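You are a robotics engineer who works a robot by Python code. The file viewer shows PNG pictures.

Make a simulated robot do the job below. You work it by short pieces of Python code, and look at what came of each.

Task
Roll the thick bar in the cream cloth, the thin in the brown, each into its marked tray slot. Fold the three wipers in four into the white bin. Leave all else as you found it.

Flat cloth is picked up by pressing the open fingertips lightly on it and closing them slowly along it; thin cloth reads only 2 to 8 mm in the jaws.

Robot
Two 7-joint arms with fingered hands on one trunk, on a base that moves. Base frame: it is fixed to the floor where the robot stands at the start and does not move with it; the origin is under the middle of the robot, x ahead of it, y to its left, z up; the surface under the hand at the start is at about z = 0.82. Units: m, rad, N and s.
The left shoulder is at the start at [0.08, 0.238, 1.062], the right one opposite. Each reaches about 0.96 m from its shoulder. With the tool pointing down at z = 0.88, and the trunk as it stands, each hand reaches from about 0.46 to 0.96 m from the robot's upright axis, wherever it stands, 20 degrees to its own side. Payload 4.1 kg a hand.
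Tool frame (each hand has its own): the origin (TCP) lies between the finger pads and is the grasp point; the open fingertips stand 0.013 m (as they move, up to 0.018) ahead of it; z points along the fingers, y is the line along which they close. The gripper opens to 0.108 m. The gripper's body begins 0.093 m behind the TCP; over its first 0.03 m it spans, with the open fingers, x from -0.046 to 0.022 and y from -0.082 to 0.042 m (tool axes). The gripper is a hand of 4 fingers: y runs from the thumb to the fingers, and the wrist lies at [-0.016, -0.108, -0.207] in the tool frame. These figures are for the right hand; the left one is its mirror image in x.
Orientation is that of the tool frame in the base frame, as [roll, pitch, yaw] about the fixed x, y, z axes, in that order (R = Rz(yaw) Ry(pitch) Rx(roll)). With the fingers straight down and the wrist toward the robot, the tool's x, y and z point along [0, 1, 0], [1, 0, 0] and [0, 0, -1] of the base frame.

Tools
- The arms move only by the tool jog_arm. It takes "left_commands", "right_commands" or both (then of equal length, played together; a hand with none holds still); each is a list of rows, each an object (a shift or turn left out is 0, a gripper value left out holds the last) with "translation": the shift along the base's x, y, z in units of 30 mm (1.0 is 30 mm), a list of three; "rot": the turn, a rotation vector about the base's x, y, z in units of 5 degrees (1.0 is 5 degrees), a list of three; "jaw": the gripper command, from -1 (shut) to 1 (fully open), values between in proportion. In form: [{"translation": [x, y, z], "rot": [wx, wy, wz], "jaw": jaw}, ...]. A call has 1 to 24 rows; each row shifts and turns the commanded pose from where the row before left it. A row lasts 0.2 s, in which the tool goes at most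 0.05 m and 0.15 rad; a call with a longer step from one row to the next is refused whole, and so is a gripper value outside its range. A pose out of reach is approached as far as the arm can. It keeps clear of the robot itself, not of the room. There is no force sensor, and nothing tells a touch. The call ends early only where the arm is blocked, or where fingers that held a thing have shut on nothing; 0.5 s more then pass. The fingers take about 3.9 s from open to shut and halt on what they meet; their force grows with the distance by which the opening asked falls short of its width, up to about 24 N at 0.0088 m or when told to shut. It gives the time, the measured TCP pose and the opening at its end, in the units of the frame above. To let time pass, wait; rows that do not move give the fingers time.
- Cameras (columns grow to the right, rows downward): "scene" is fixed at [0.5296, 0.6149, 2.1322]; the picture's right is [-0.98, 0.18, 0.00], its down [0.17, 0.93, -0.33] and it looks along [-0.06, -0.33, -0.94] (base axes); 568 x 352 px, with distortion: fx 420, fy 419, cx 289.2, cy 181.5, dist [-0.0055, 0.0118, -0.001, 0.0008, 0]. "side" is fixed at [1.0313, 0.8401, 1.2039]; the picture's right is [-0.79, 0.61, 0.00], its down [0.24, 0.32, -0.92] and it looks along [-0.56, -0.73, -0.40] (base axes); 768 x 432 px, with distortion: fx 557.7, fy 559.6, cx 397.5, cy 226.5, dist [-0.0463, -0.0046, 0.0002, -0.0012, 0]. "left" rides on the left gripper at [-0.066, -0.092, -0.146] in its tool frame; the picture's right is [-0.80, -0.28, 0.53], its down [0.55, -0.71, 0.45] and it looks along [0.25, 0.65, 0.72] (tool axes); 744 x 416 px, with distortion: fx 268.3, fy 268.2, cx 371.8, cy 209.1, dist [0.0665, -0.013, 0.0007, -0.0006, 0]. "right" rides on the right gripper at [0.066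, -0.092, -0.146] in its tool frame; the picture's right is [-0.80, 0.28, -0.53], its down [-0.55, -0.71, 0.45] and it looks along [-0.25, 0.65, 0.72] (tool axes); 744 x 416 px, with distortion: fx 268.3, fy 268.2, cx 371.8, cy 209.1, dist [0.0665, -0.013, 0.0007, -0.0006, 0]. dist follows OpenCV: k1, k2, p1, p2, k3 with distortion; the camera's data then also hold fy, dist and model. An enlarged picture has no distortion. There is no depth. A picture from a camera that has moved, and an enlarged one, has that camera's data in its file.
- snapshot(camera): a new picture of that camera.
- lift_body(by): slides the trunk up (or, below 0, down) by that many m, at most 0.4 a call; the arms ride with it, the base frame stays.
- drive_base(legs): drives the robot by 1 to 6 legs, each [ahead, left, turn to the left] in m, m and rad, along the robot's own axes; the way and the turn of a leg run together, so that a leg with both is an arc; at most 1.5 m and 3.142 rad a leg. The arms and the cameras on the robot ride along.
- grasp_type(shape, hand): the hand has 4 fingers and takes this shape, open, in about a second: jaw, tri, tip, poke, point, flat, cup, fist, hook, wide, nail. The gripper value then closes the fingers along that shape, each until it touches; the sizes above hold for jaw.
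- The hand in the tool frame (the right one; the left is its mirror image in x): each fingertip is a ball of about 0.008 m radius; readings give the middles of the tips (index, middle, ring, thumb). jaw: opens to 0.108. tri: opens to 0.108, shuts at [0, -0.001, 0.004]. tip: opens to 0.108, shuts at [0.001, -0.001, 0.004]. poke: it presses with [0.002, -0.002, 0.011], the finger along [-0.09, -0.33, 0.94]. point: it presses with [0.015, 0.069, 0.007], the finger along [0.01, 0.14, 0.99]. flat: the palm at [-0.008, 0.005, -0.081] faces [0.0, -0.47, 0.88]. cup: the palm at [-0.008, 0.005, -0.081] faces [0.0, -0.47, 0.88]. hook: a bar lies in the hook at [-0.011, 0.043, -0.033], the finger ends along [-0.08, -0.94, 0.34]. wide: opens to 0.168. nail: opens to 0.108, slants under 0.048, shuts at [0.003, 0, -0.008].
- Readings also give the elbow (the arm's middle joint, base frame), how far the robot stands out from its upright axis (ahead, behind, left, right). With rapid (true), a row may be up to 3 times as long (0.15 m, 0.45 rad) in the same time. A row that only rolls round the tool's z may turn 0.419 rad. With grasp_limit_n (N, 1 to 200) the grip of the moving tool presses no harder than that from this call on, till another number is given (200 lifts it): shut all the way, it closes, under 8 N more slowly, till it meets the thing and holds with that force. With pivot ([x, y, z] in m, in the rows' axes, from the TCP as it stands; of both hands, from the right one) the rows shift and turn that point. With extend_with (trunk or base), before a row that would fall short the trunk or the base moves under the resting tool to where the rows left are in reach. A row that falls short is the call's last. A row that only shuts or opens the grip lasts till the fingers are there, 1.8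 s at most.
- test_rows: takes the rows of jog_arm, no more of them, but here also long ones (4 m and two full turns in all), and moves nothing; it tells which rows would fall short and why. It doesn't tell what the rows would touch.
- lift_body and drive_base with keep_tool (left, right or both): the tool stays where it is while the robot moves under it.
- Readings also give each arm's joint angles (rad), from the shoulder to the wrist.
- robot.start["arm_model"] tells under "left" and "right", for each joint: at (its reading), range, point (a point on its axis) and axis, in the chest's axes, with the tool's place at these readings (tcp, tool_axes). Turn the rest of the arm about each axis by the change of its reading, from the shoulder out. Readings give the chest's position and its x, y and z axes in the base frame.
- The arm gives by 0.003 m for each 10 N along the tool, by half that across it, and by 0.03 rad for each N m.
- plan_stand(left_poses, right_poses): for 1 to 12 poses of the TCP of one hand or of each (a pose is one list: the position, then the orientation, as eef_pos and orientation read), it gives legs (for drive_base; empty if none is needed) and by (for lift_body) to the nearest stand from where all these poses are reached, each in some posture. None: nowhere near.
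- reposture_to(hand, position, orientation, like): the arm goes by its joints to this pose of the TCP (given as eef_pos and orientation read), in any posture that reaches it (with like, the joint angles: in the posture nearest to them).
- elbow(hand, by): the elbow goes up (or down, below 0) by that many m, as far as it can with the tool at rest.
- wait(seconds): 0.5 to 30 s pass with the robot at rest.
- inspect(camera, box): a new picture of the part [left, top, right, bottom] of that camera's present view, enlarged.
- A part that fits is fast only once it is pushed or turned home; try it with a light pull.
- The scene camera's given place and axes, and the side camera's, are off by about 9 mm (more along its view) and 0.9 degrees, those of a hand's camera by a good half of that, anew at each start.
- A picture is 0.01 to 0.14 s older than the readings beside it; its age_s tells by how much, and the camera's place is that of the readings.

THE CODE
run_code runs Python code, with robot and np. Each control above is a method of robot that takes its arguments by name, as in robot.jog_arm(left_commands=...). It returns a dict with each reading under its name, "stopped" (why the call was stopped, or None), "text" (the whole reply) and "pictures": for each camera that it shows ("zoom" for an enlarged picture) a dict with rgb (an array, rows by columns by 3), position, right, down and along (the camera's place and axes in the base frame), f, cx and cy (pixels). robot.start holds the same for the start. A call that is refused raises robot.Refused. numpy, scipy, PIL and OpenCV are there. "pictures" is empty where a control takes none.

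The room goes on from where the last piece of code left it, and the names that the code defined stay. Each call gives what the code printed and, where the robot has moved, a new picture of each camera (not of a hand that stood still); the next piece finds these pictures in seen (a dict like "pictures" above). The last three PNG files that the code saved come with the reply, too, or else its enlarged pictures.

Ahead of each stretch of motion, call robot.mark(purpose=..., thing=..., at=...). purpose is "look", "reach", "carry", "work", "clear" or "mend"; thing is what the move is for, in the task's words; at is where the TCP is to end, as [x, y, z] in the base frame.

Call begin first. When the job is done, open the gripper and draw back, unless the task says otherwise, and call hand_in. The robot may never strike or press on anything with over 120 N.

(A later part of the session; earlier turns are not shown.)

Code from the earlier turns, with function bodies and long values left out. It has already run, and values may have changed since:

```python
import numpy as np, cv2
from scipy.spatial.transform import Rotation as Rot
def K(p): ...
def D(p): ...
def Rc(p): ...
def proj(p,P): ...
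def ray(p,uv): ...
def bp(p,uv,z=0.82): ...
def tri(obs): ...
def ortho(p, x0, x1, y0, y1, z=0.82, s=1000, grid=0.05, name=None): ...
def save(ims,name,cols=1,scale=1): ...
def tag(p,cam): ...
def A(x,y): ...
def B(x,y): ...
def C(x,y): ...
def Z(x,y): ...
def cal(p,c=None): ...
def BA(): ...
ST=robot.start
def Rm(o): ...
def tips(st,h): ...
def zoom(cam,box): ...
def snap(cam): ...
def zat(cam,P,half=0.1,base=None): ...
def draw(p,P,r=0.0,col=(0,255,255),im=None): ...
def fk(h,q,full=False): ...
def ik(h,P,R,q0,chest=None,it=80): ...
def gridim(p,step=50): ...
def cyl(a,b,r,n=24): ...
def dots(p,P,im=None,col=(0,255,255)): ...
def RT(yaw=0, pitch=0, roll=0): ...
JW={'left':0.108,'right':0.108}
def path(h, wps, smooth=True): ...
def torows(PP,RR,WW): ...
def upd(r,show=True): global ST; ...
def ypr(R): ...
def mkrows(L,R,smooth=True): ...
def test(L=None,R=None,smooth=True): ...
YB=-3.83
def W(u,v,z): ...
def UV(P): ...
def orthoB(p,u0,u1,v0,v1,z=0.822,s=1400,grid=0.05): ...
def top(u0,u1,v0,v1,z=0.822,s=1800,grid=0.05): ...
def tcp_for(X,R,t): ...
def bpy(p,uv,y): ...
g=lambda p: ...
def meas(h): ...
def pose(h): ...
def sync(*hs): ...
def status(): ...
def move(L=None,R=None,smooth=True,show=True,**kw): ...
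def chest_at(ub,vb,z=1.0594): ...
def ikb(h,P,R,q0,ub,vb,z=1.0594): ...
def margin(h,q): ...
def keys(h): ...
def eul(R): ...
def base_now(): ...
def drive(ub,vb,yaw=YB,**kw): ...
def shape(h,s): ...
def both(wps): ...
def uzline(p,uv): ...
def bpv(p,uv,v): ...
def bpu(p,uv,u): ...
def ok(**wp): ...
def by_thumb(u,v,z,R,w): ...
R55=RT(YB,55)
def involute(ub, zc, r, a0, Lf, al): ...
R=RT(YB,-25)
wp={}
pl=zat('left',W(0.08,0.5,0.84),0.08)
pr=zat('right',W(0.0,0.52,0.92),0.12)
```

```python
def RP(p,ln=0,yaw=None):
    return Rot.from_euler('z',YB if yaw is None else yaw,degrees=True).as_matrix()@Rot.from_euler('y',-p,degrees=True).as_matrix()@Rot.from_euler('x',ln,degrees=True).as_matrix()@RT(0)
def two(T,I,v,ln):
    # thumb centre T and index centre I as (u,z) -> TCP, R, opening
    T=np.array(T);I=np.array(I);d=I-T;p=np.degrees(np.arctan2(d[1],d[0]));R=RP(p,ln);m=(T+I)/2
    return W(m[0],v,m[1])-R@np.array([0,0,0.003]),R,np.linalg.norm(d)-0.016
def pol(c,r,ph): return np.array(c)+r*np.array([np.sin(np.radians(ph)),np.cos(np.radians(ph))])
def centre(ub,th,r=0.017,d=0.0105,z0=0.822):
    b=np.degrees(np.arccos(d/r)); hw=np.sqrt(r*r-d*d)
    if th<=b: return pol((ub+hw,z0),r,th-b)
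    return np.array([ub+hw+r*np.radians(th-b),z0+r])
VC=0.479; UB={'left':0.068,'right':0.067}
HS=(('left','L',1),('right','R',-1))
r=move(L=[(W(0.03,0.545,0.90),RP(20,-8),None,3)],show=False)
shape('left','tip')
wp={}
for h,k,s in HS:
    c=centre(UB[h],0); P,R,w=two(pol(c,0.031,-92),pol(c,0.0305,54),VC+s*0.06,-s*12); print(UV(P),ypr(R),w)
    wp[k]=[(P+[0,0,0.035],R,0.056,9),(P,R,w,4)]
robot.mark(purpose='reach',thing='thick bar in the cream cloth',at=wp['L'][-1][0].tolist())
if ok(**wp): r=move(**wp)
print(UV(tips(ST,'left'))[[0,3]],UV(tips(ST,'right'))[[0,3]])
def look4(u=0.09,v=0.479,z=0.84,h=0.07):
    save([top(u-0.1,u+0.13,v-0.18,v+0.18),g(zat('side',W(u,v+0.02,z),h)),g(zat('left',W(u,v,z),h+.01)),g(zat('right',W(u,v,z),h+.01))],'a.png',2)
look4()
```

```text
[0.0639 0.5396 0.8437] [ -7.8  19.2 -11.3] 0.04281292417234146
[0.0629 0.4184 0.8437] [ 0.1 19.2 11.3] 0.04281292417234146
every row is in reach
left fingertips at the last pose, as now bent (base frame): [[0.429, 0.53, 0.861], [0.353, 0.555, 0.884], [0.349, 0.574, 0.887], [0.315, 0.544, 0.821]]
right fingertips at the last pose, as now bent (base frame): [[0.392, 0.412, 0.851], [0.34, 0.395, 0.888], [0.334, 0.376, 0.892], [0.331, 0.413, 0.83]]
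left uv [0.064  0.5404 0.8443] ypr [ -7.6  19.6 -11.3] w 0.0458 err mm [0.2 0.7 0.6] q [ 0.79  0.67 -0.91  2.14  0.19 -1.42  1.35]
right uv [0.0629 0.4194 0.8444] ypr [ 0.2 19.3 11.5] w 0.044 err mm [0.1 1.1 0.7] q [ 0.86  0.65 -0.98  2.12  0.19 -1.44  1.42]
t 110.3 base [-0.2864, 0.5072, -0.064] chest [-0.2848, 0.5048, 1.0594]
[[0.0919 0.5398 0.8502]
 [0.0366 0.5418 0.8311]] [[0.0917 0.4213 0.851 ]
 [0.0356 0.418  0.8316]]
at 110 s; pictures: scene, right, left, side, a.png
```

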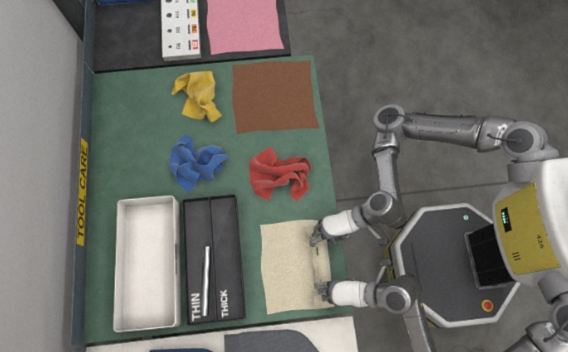

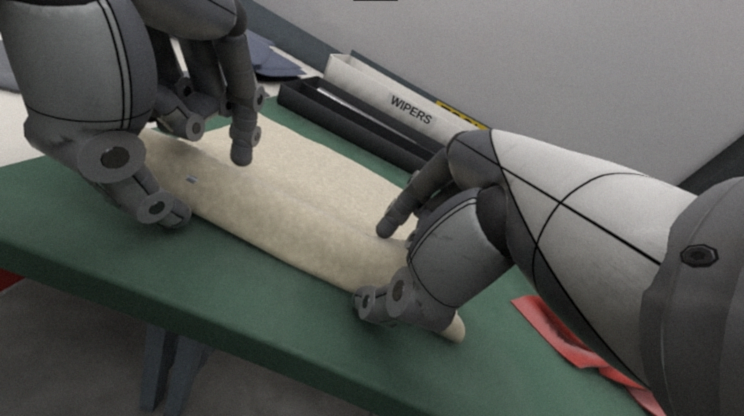

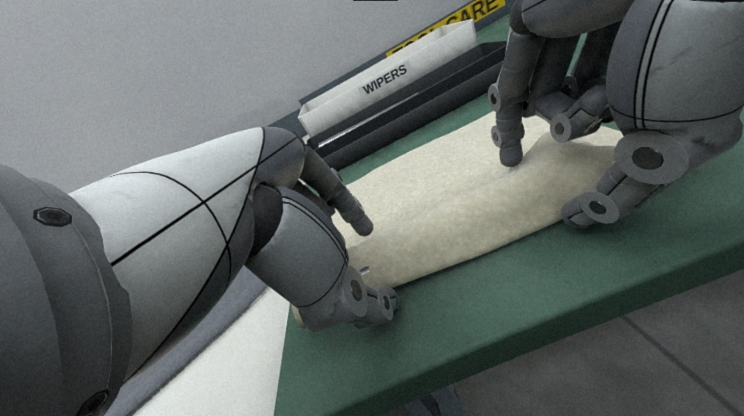

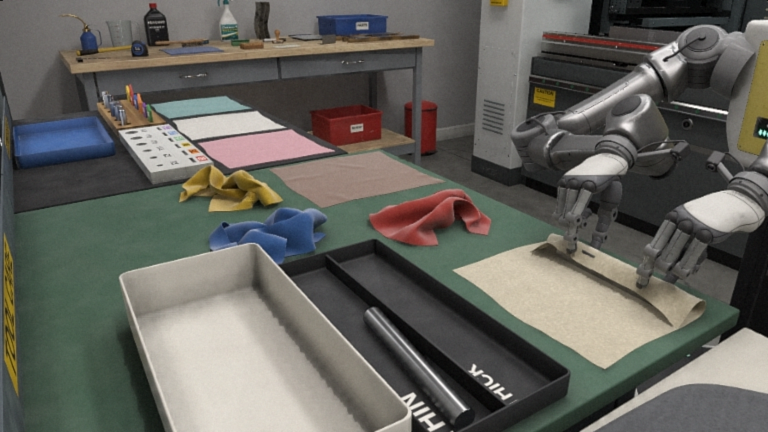

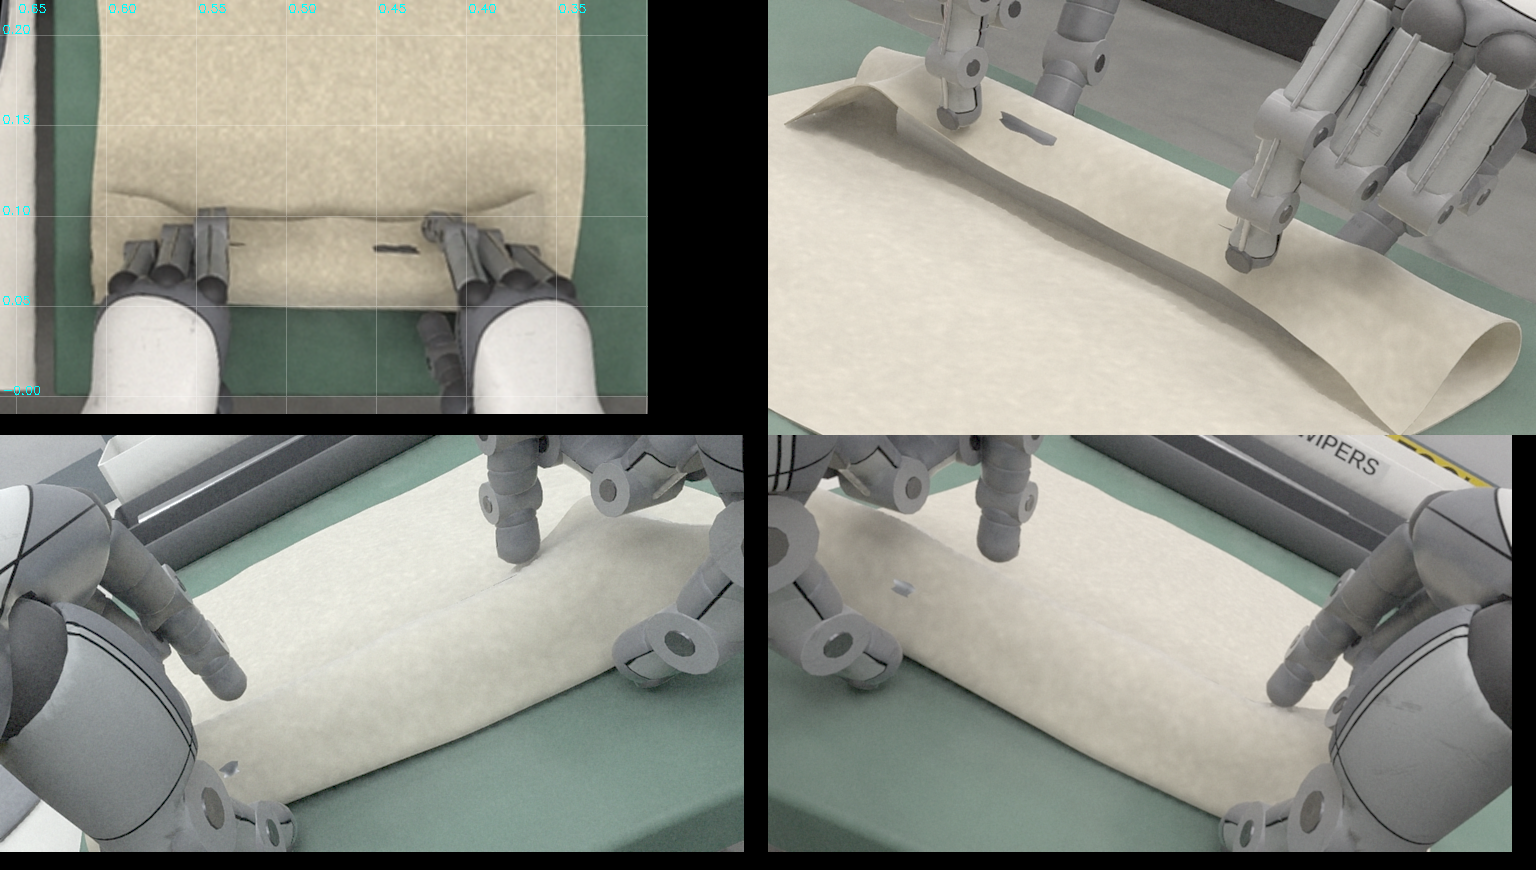

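```python
def gripwp(ths,ph_t=-93,ph_i=52,rr=0.0235,n=2,w=0.0,hf=0.06,ln=12,**ck):
    wp={}
    for h,k,s in HS:
        wp[k]=[]
        for th in ths:
            c=centre(UB[h],th,**ck); P,R,_=two(pol(c,rr,ph_t+th),pol(c,rr,ph_i+th),VC+s*hf,-s*ln); wp[k].append((P,R,w,n))
    return wp
robot.mark(purpose='work',thing='thick bar in the cream cloth',at=gripwp([52])['L'][0][0].tolist())
r=move(**gripwp([0],w=0.033,n=2),show=False)
r=move(L=[(None,None,0.0,1)],R=[(None,None,0.0,1)])
print(UV(tips(ST,'left'))[[0,3]],UV(tips(ST,'right'))[[0,3]])
wp=gripwp([10,20,30,40,52])
if ok(**wp): r=move(**wp)
print(UV(tips(ST,'left'))[[0,3]],UV(tips(ST,'right'))[[0,3]])
look4()
```

```text
left uv [0.0641 0.5404 0.8423] ypr [ -7.8  20.8 -11.4] w 0.033 err mm [-0.3  0.8  0.4] q [ 0.78  0.66 -0.91  2.13  0.16 -1.4   1.35]
right uv [0.0629 0.4193 0.8465] ypr [ 0.6 21.3 11.2] w 0.0293 err mm [-0.5  1.   4.6] q [ 0.85  0.65 -0.99  2.12  0.15 -1.43  1.43]
t 112.3 base [-0.2864, 0.5072, -0.064] chest [-0.2858, 0.5047, 1.0593]
[[0.0867 0.5396 0.8462]
 [0.0429 0.5399 0.8313]] [[0.0851 0.42   0.8509]
 [0.0459 0.4191 0.8379]]
every row is in reach
left fingertips at the last pose, as now bent (base frame): [[0.41, 0.531, 0.832], [0.42, 0.552, 0.897], [0.421, 0.571, 0.902], [0.372, 0.535, 0.857]]
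right fingertips at the last pose, as now bent (base frame): [[0.4, 0.413, 0.833], [0.406, 0.39, 0.894], [0.404, 0.371, 0.9], [0.367, 0.413, 0.856]]
left uv [0.0874 0.5401 0.851 ] ypr [  2.3 -32.1 -10.5] w 0.0198 err mm [0.8 0.5 3.5] q [ 1.14  0.54 -0.72  1.53  1.2  -1.76  1.12]
right uv [0.086  0.4189 0.8489] ypr [-10.4 -32.3  10.4] w 0.0207 err mm [0.4 0.5 1.4] q [ 1.17  0.52 -0.77  1.52  1.22 -1.73  1.17]
t 115.2 base [-0.2864, 0.5072, -0.064] chest [-0.284, 0.5044, 1.0601]
[[0.0985 0.5379 0.8407]
 [0.07   0.5412 0.8584]] [[0.0967 0.4207 0.8375]
 [0.068  0.4179 0.8568]]
at 117 s; pictures: scene, right, left, side, a.png
```

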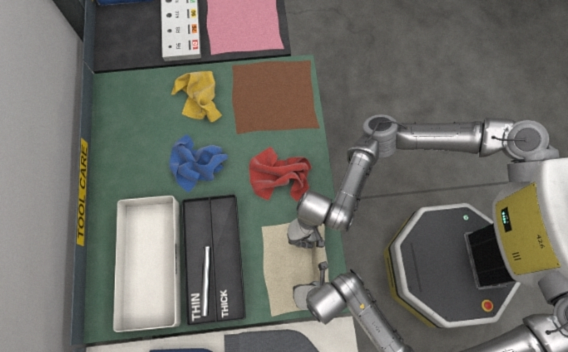

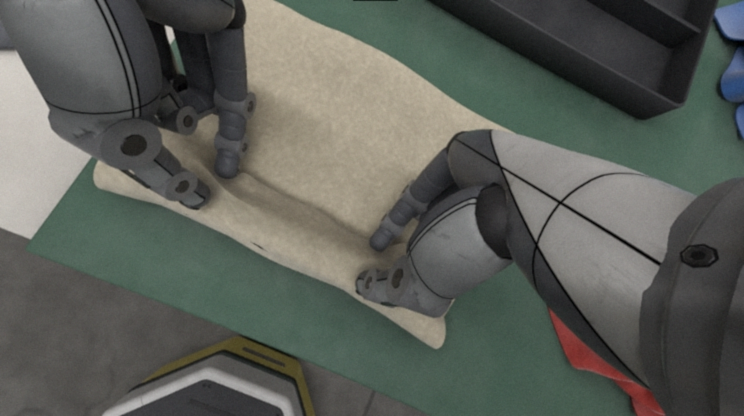

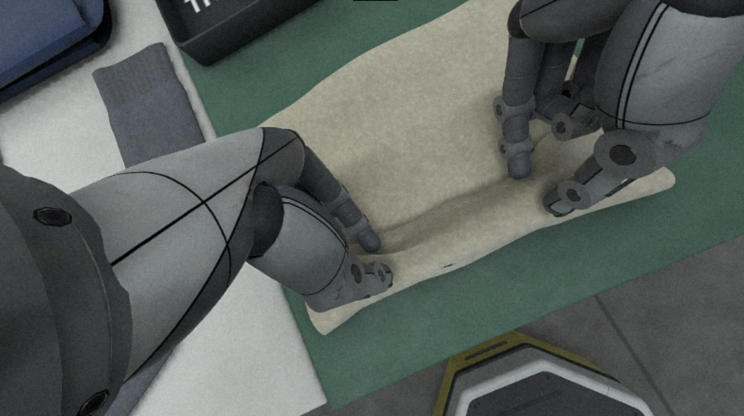

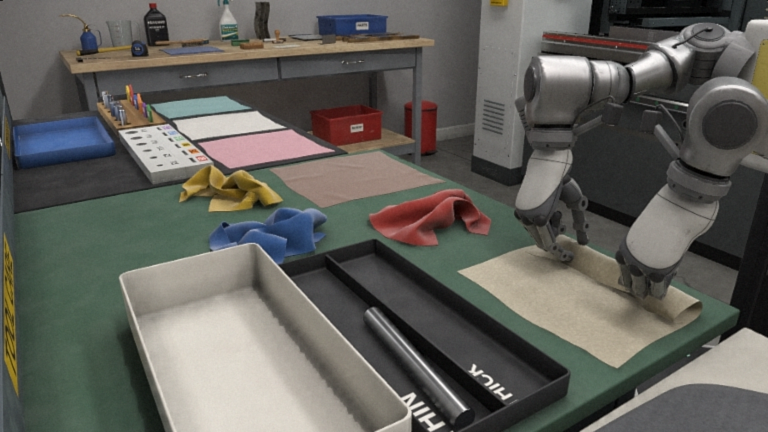

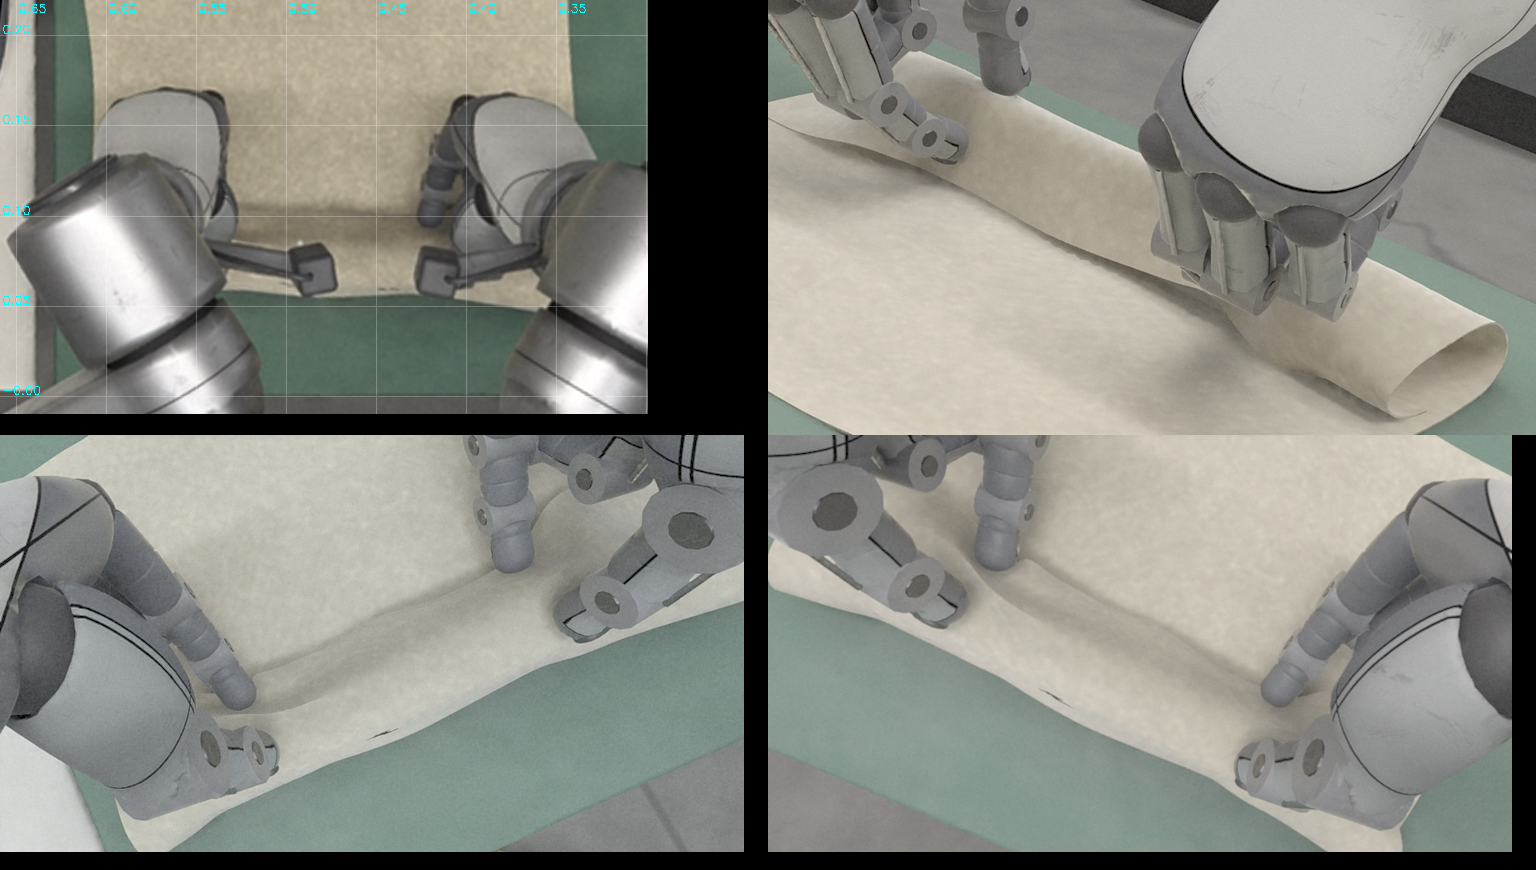

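```python
robot.mark(purpose='mend',thing='thick bar in the cream cloth',at=W(0.07,0.539,0.836).tolist())
wp=gripwp([38,24,10])
for k in wp: wp[k]=[(P+[0,0,0.002],R,w,n) for P,R,w,n in wp[k]]
r=move(**wp)
print(UV(tips(ST,'left'))[[0,3]],UV(tips(ST,'right'))[[0,3]])
wp={k:[(pose(h)[0]+[0,0,0.004],RP(10,-s*12),0.05,6)] for h,k,s in HS}
for k in wp: wp[k]=[(None,None,0.04,1)]+wp[k]
r=move(**wp,smooth=False)
look4(0.08)
```

```text
left uv [0.0668 0.5398 0.8549] ypr [ -6.1  11.  -11.9] w 0.0145 err mm [-1.4  0.2  8.4] q [ 0.88  0.67 -0.87  2.1   0.43 -1.48  1.33]
right uv [0.0667 0.4185 0.8541] ypr [-1.8 11.  11.8] w 0.0154 err mm [-0.5  0.1  7.6] q [ 0.93  0.66 -0.94  2.08  0.42 -1.49  1.4 ]
t 118.9 base [-0.2864, 0.5072, -0.064] chest [-0.2884, 0.505, 1.0601]
[[0.0808 0.5375 0.8538]
 [0.0545 0.5396 0.8509]] [[0.0823 0.4202 0.8529]
 [0.0546 0.4194 0.8498]]
left uv [0.0679 0.54   0.851 ] ypr [ -5.9  10.1 -11.7] w 0.0488 err mm [-0.3  0.4  0.5] q [ 0.88  0.67 -0.87  2.1   0.44 -1.49  1.33]
right uv [0.0673 0.4193 0.8513] ypr [-1.8 10.5 11.8] w 0.0491 err mm [0.2 0.9 0.8] q [ 0.94  0.66 -0.94  2.08  0.43 -1.5   1.4 ]
t 122.1 base [-0.2864, 0.5072, -0.064] chest [-0.2845, 0.5047, 1.0598]
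at 122 s; pictures: scene, right, left, side, a.png
```

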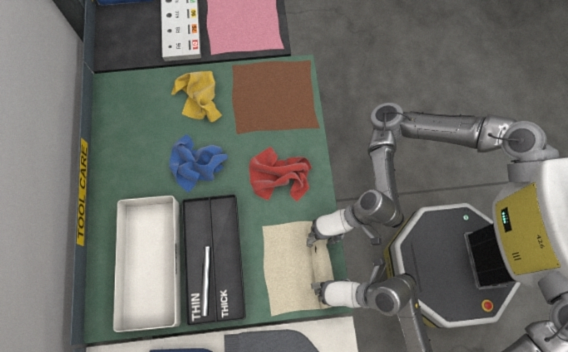

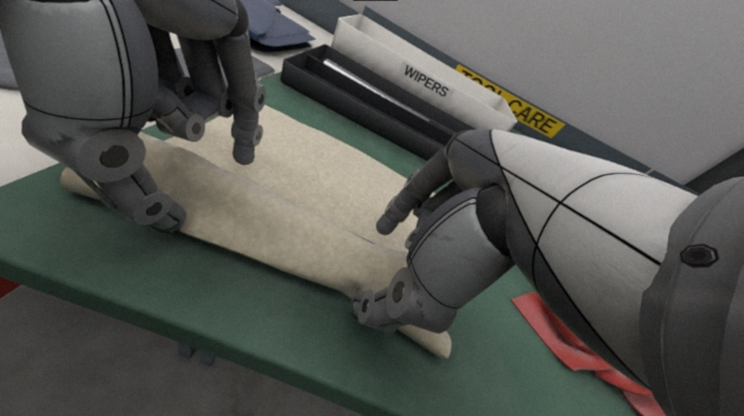

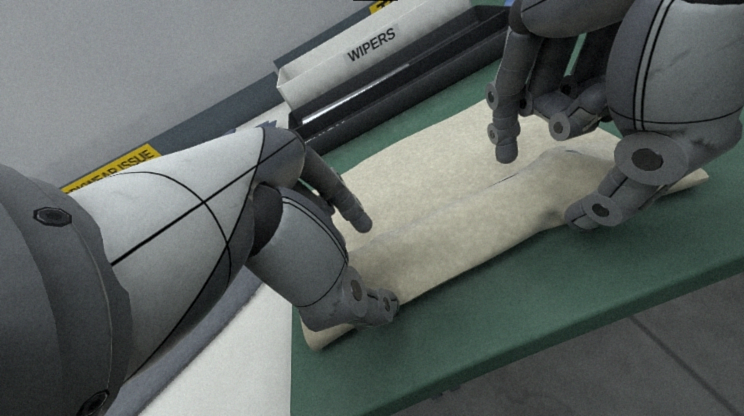

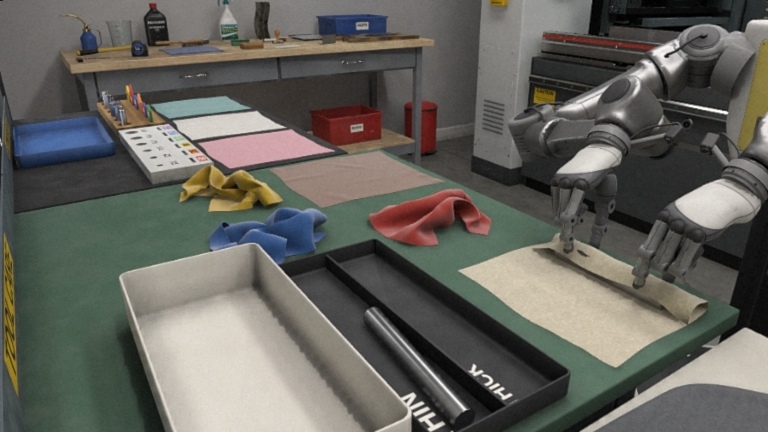

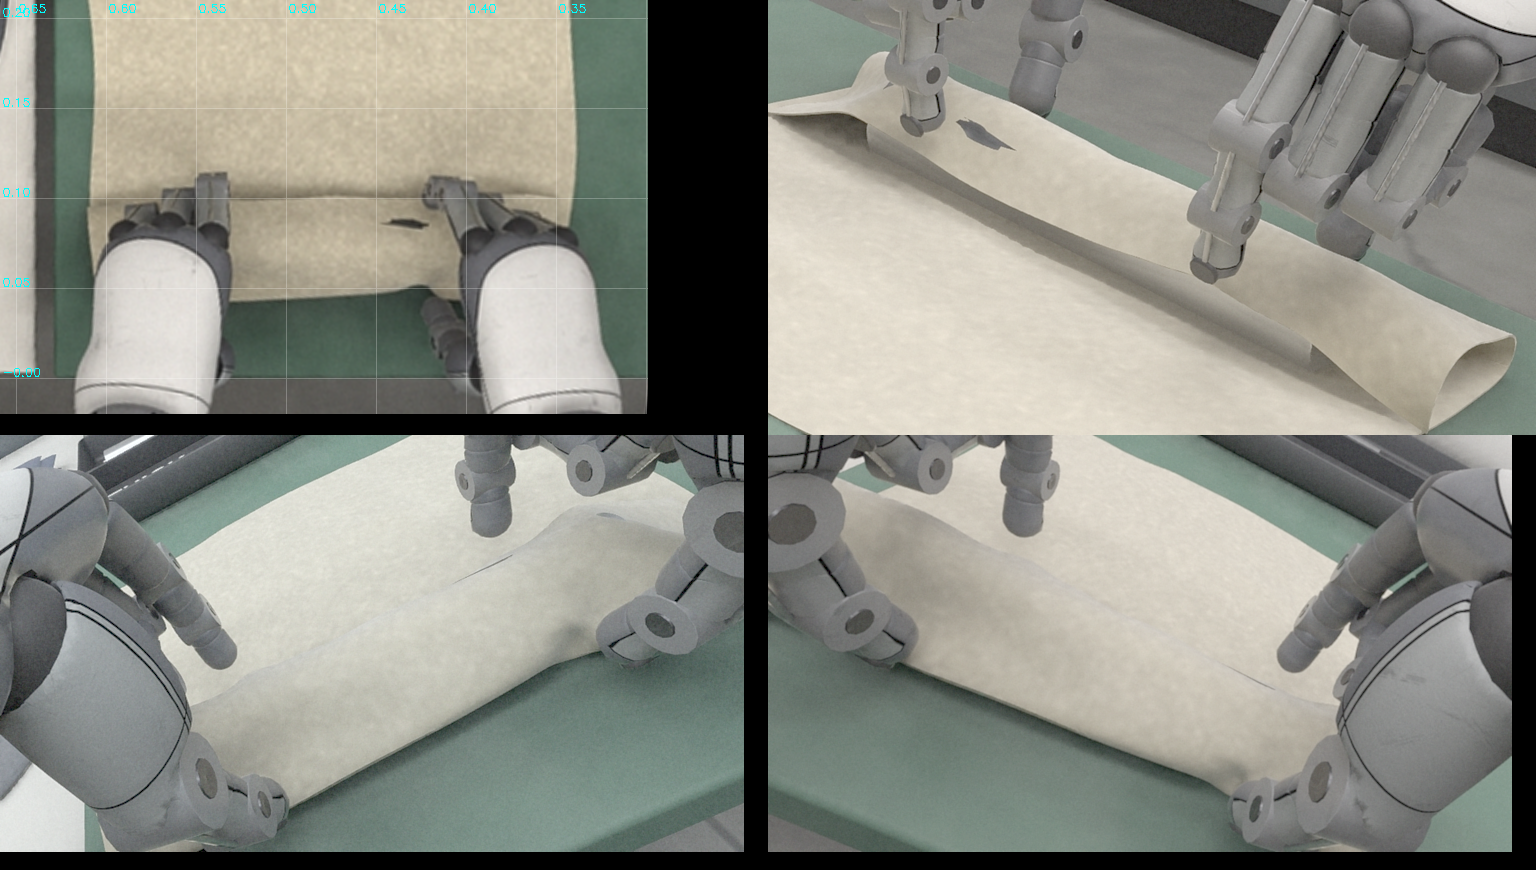

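```python
ps=zat('side',W(0.08,0.499,0.84),0.07)
print(UV(bp(cal(ps),[(542,367),(100,141),(330,262)],0.822)))
p1=zat('side',W(0.085,0.565,0.83),0.035); p2=zat('side',W(0.085,0.39,0.83),0.04)
def dsec(u,v,th=0,r=0.017,d=0.0105,z=None,z0=0.822):
    c=centre(u,th,r,d,z0) if z is None else np.array([u,z]); b=np.degrees(np.arccos(d/r))
    return np.array([W(q[0],v,q[1]) for q in [pol(c,r,a+th) for a in np.linspace(-180+b,180-b,22)]])
P=np.vstack([dsec(0.074,0.57),dsec(0.074,0.389)])
save([dots(p,P,g(p)) for p in(p1,p2)]+[top(0.0,0.28,0.3,0.66,s=1500)],'a.png',2)
```

```text
[[0.0903 0.5695 0.822 ]
 [0.0855 0.3857 0.822 ]
 [0.0902 0.4912 0.822 ]]
at 122 s; pictures: a.png
```

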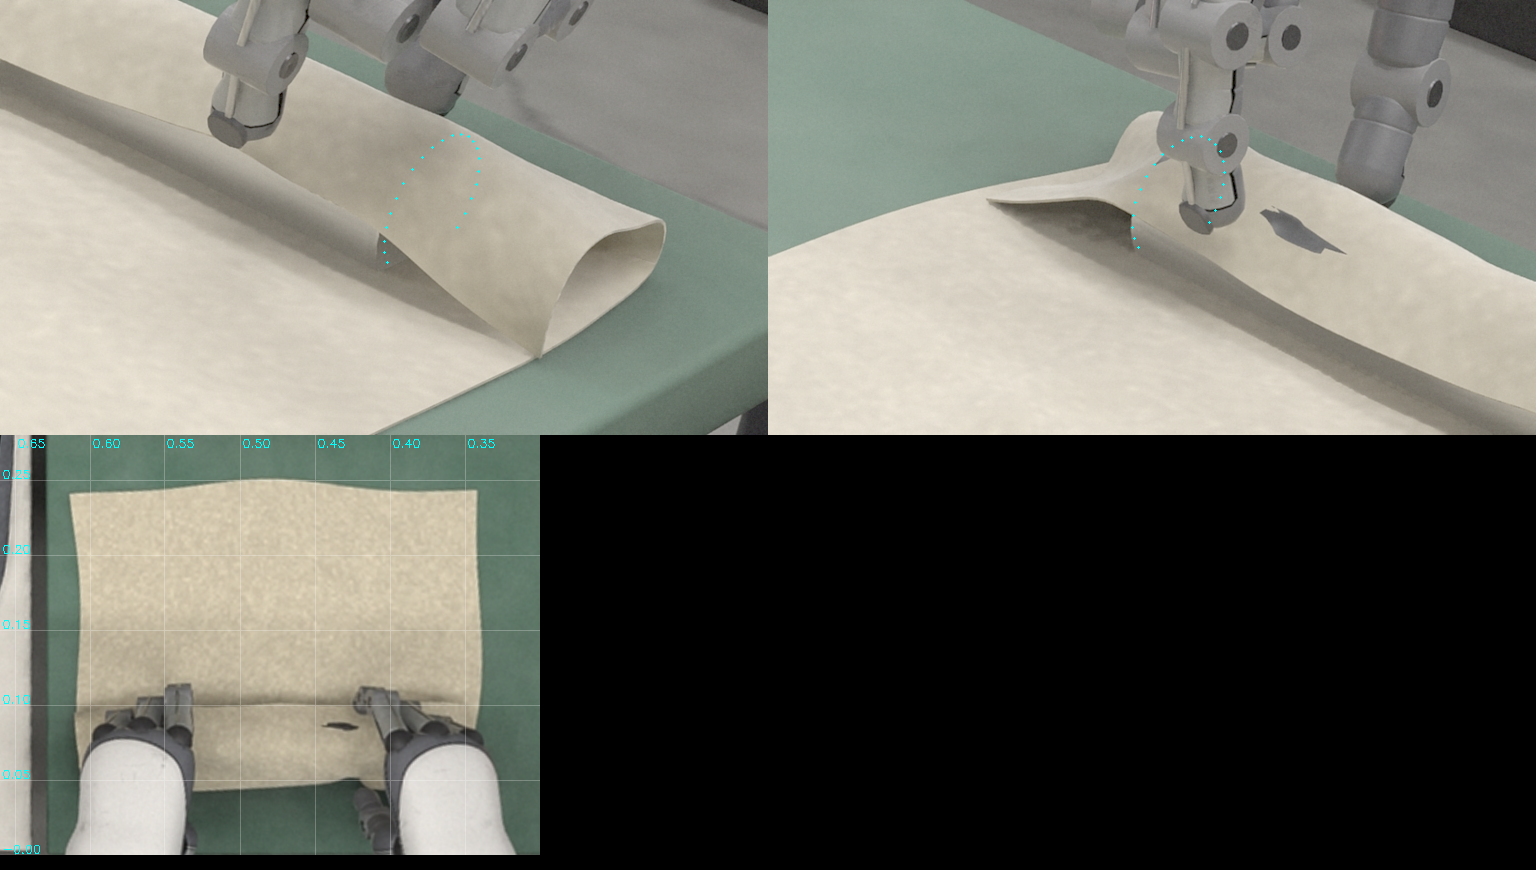

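```python
UB={'left':0.0725,'right':0.070}
wp={}
for h,k,s in HS:
    c=centre(UB[h],0); v=VC+s*0.06
    P,R,w=two(c+[-0.040,-0.004],pol(c,0.035,78),v,-s*12)
    P2,R2,w2=two(pol(c,0.0265,-99),pol(c,0.033,80),v,-s*12)
    P3,R3,w3=two(pol(c,0.025,-100),pol(c,0.025,80),v,-s*12)
    wp[k]=[(P+[0,0,0.012],R,w,2),(P,R,w,2),(P2,R2,w2,4),(P3,R3,0.033,2)]
robot.mark(purpose='work',thing='thick bar in the cream cloth',at=wp['L'][-1][0].tolist())
r=move(**wp,show=False)
r=move(L=[(None,None,0.0,1)],R=[(None,None,0.0,1)])
def tipinfo():
    for h in('left','right'):
        t=UV(tips(ST,h))[[0,3]]; print(h,'idx',t[0],'th',t[1],'dist %.1f'%(1000*np.linalg.norm(t[0]-t[1])),'mid',t.mean(0).round(4))
tipinfo()
look4(0.08)
```

```text
left uv [0.0713 0.5401 0.8373] ypr [ -6.1  10.1 -11.7] w 0.0295 err mm [-0.7  0.5  1.9] q [ 0.86  0.67 -0.87  2.07  0.42 -1.46  1.32]
right uv [0.07   0.4184 0.8375] ypr [-2.5 10.1 11.7] w 0.0363 err mm [ 0.5 -0.   2.1] q [ 0.92  0.65 -0.95  2.06  0.4  -1.48  1.41]
t 125.6 base [-0.2864, 0.5072, -0.064] chest [-0.2852, 0.5046, 1.0598]
left idx [0.095  0.5405 0.8372] th [0.0492 0.5409 0.8299] dist 46.4 mid [0.0721 0.5407 0.8336]
right idx [0.0947 0.43   0.839 ] th [0.0484 0.4182 0.83  ] dist 48.6 mid [0.0716 0.4241 0.8345]
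at 129 s; pictures: scene, right, left, side, a.png
```

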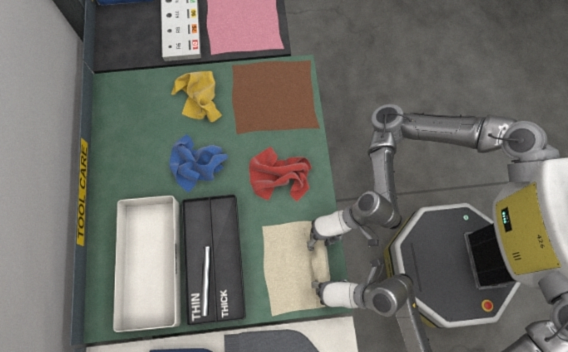

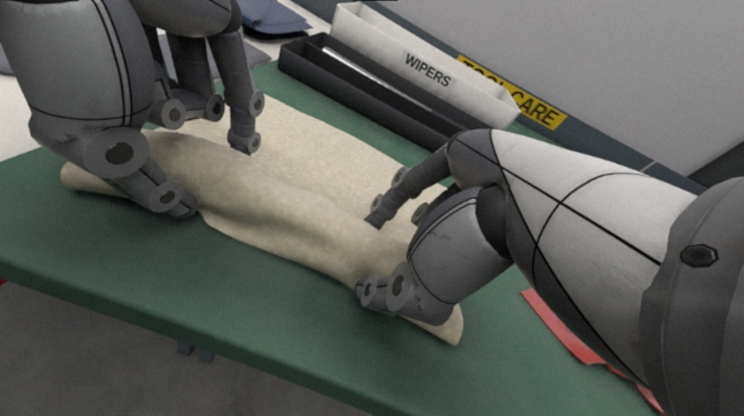

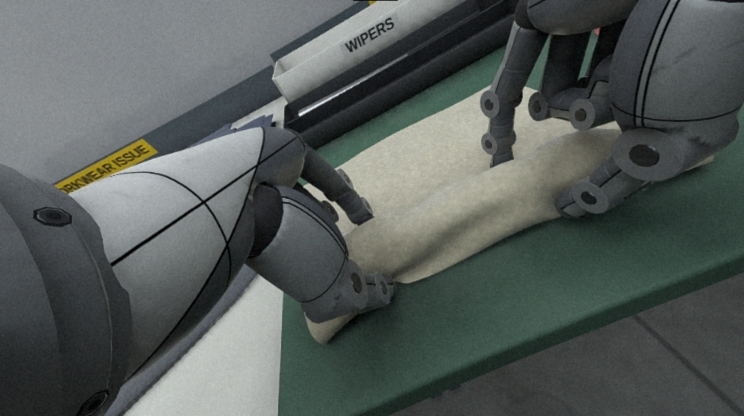

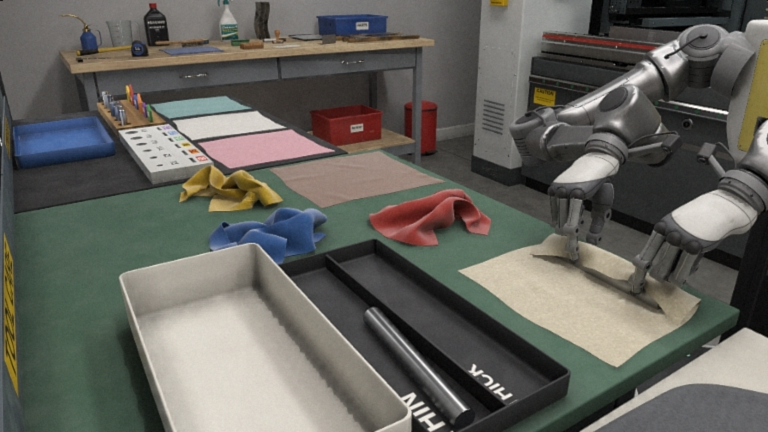

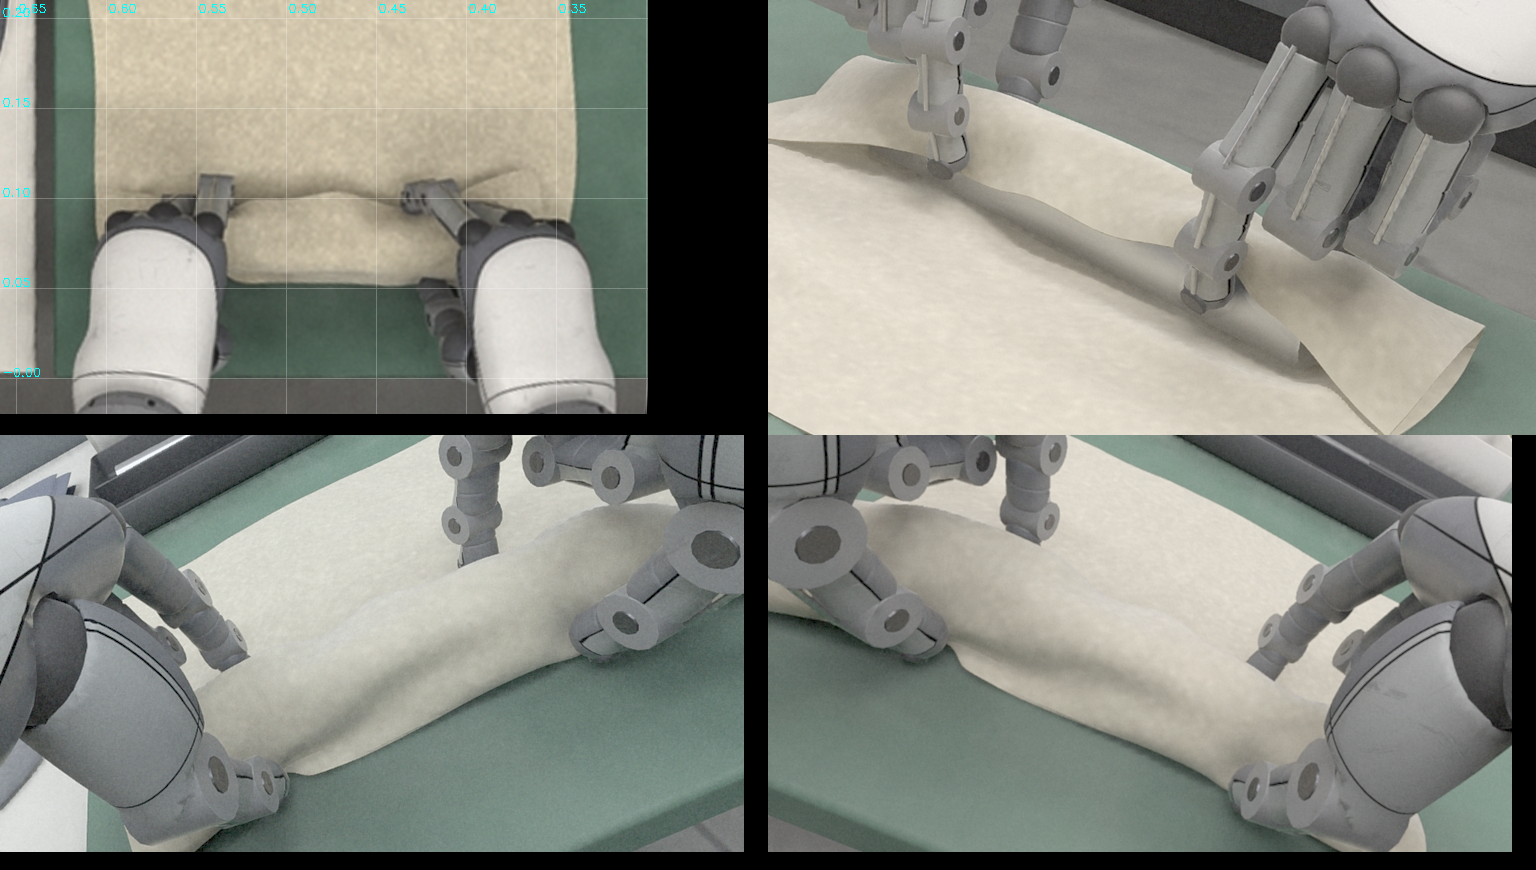

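```python
UB={'left':0.072,'right':0.0705}
wp=gripwp([8,16,24,31],ph_t=-100,ph_i=80)
for k in wp: wp[k]=[(P+[0,0,0.002],R,w,n) for P,R,w,n in wp[k]]
r=move(**wp); tipinfo()
p1=zat('side',W(0.085,0.565,0.83),0.035); p2=zat('side',W(0.085,0.40,0.83),0.04)
save([g(p1),g(p2),g(zat('left',W(0.08,0.479,0.84),0.08)),top(0.0,0.28,0.3,0.66,s=1500)],'a.png',2)
```

```text
left uv [0.0797 0.5393 0.8423] ypr [  0.4 -21.2 -11.3] w 0.0253 err mm [-0.7 -0.3 -0.3] q [ 1.07  0.6  -0.76  1.74  1.05 -1.67  1.2 ]
right uv [0.0799 0.4191 0.8444] ypr [ -8.6 -21.1  11.4] w 0.0341 err mm [1.1 0.6 1.8] q [ 1.11  0.59 -0.82  1.73  1.06 -1.64  1.26]
t 133.4 base [-0.2864, 0.5072, -0.064] chest [-0.2841, 0.5046, 1.0593]
left idx [0.0974 0.5373 0.8312] th [0.0527 0.5405 0.848 ] dist 47.9 mid [0.075  0.5389 0.8396]
right idx [0.1009 0.4318 0.8337] th [0.0574 0.4188 0.8489] dist 47.9 mid [0.0792 0.4253 0.8413]
at 134 s; pictures: scene, right, left, side, a.png
```

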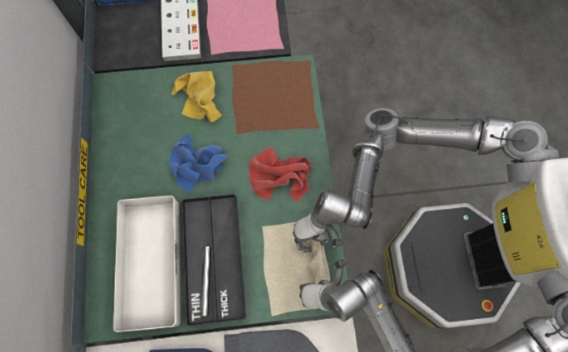

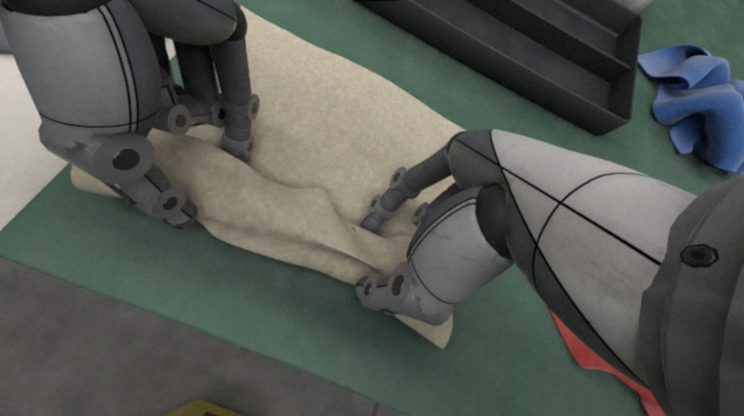

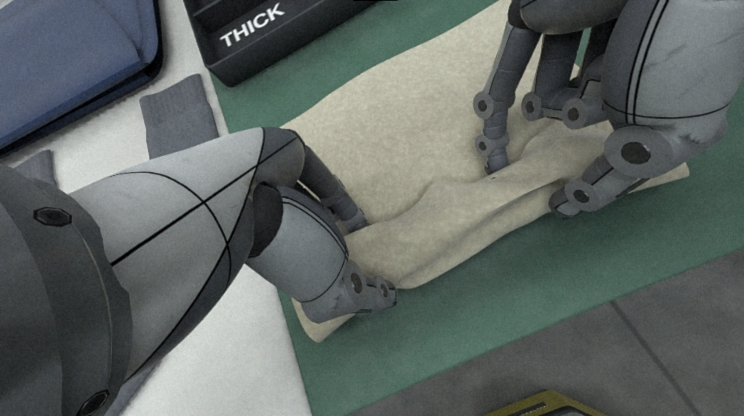

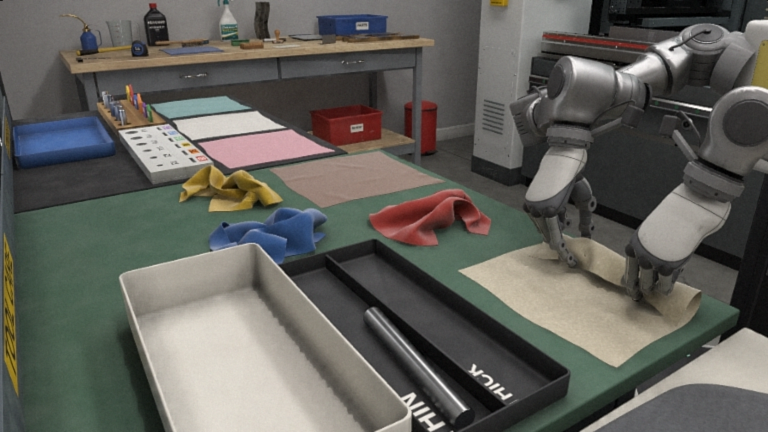

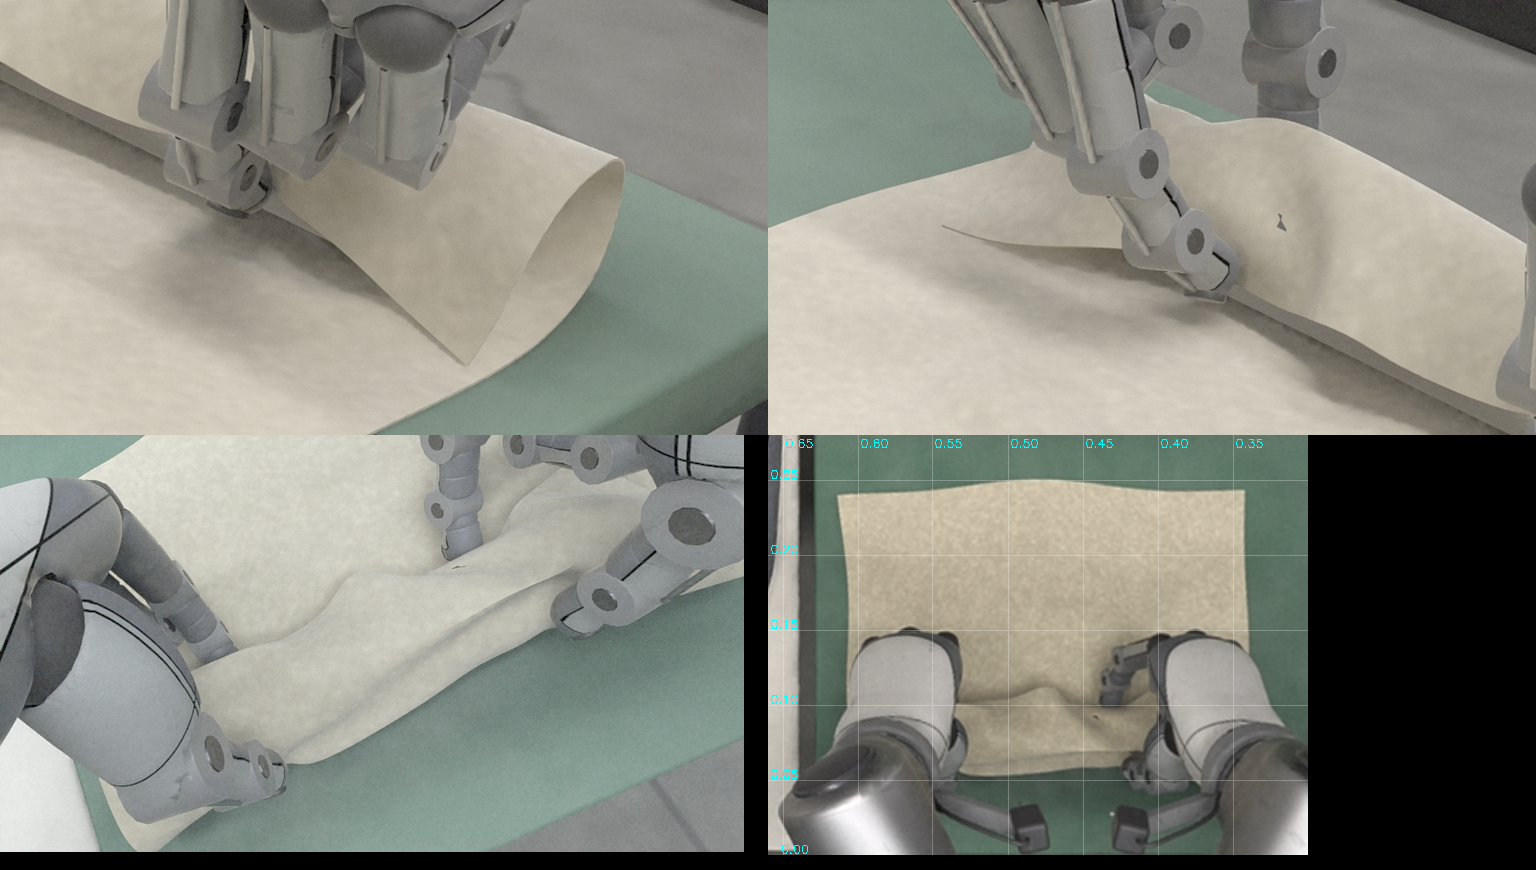

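```python
def midc(h):
    t=UV(tips(ST,h))[[0,3]]; return t.mean(0)[[0,2]]
def regrip(h,c,pt,pi_,rg=0.024,ro=0.034,hf=0.06,ln=12,cur=(-70,110)):
    s=1 if h=='left' else -1; v=VC+s*hf; w=[]
    for (r_,a,b,n) in((rg+0.005,cur[0]+3,cur[1]-7,2),(ro,(cur[0]+pt)/2+4,(cur[1]+pi_)/2-4,3),(ro-0.002,pt+6,pi_,3),(rg+0.001,pt,pi_,3)):
        P,R,ww=two(pol(c,r_,a),pol(c,r_,b),v,-s*ln); w.append((P,R,ww,n))
    JW[h]=2*rg-0.016+0.004
    k='L' if h=='left' else 'R'
    move(**{k:w},show=False); return move(**{k:[(None,None,0.0,1)]},show=False)
regrip('right',np.array([0.0785,0.8395]),-111,69); tipinfo()
p1=zat('side',W(0.085,0.565,0.83),0.035); p2=zat('side',W(0.085,0.42,0.83),0.045)
save([g(p1),g(p2),g(zat('left',W(0.08,0.479,0.84),0.08)),top(0.0,0.28,0.3,0.66,s=1500)],'a.png',2)
status()
```

```text
STOPPED stopped in row 1 (right hand): the arm was blocked; the commanded pose is now the measured one
['stopped in row 1 (right hand): the arm was blocked; the commanded pose is now the measured one']
left idx [0.101  0.5388 0.8338] th [0.0609 0.5393 0.8502] dist 43.3 mid [0.081 0.539 0.842]
right idx [0.0949 0.4195 0.8565] th [0.0645 0.4181 0.8445] dist 32.7 mid [0.0797 0.4188 0.8505]
left uv [0.0814 0.5394 0.8464] ypr [  0.6 -21.3 -11.3] w 0.0246 err mm [ 1.1 -0.3  3.8] q [ 1.08  0.6  -0.76  1.73  1.06 -1.68  1.2 ]
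right uv [0.0788 0.4188 0.8524] ypr [ 0.7 22.4 11.4] w 0.0249 err mm [0. 0. 0.] q [ 0.88  0.66 -1.    2.09  0.15 -1.39  1.44]
t 137.7 base [-0.2863, 0.5072, -0.064] chest [-0.2841, 0.5045, 1.0591]
at 138 s; pictures: scene, right, left, side, a.png
```

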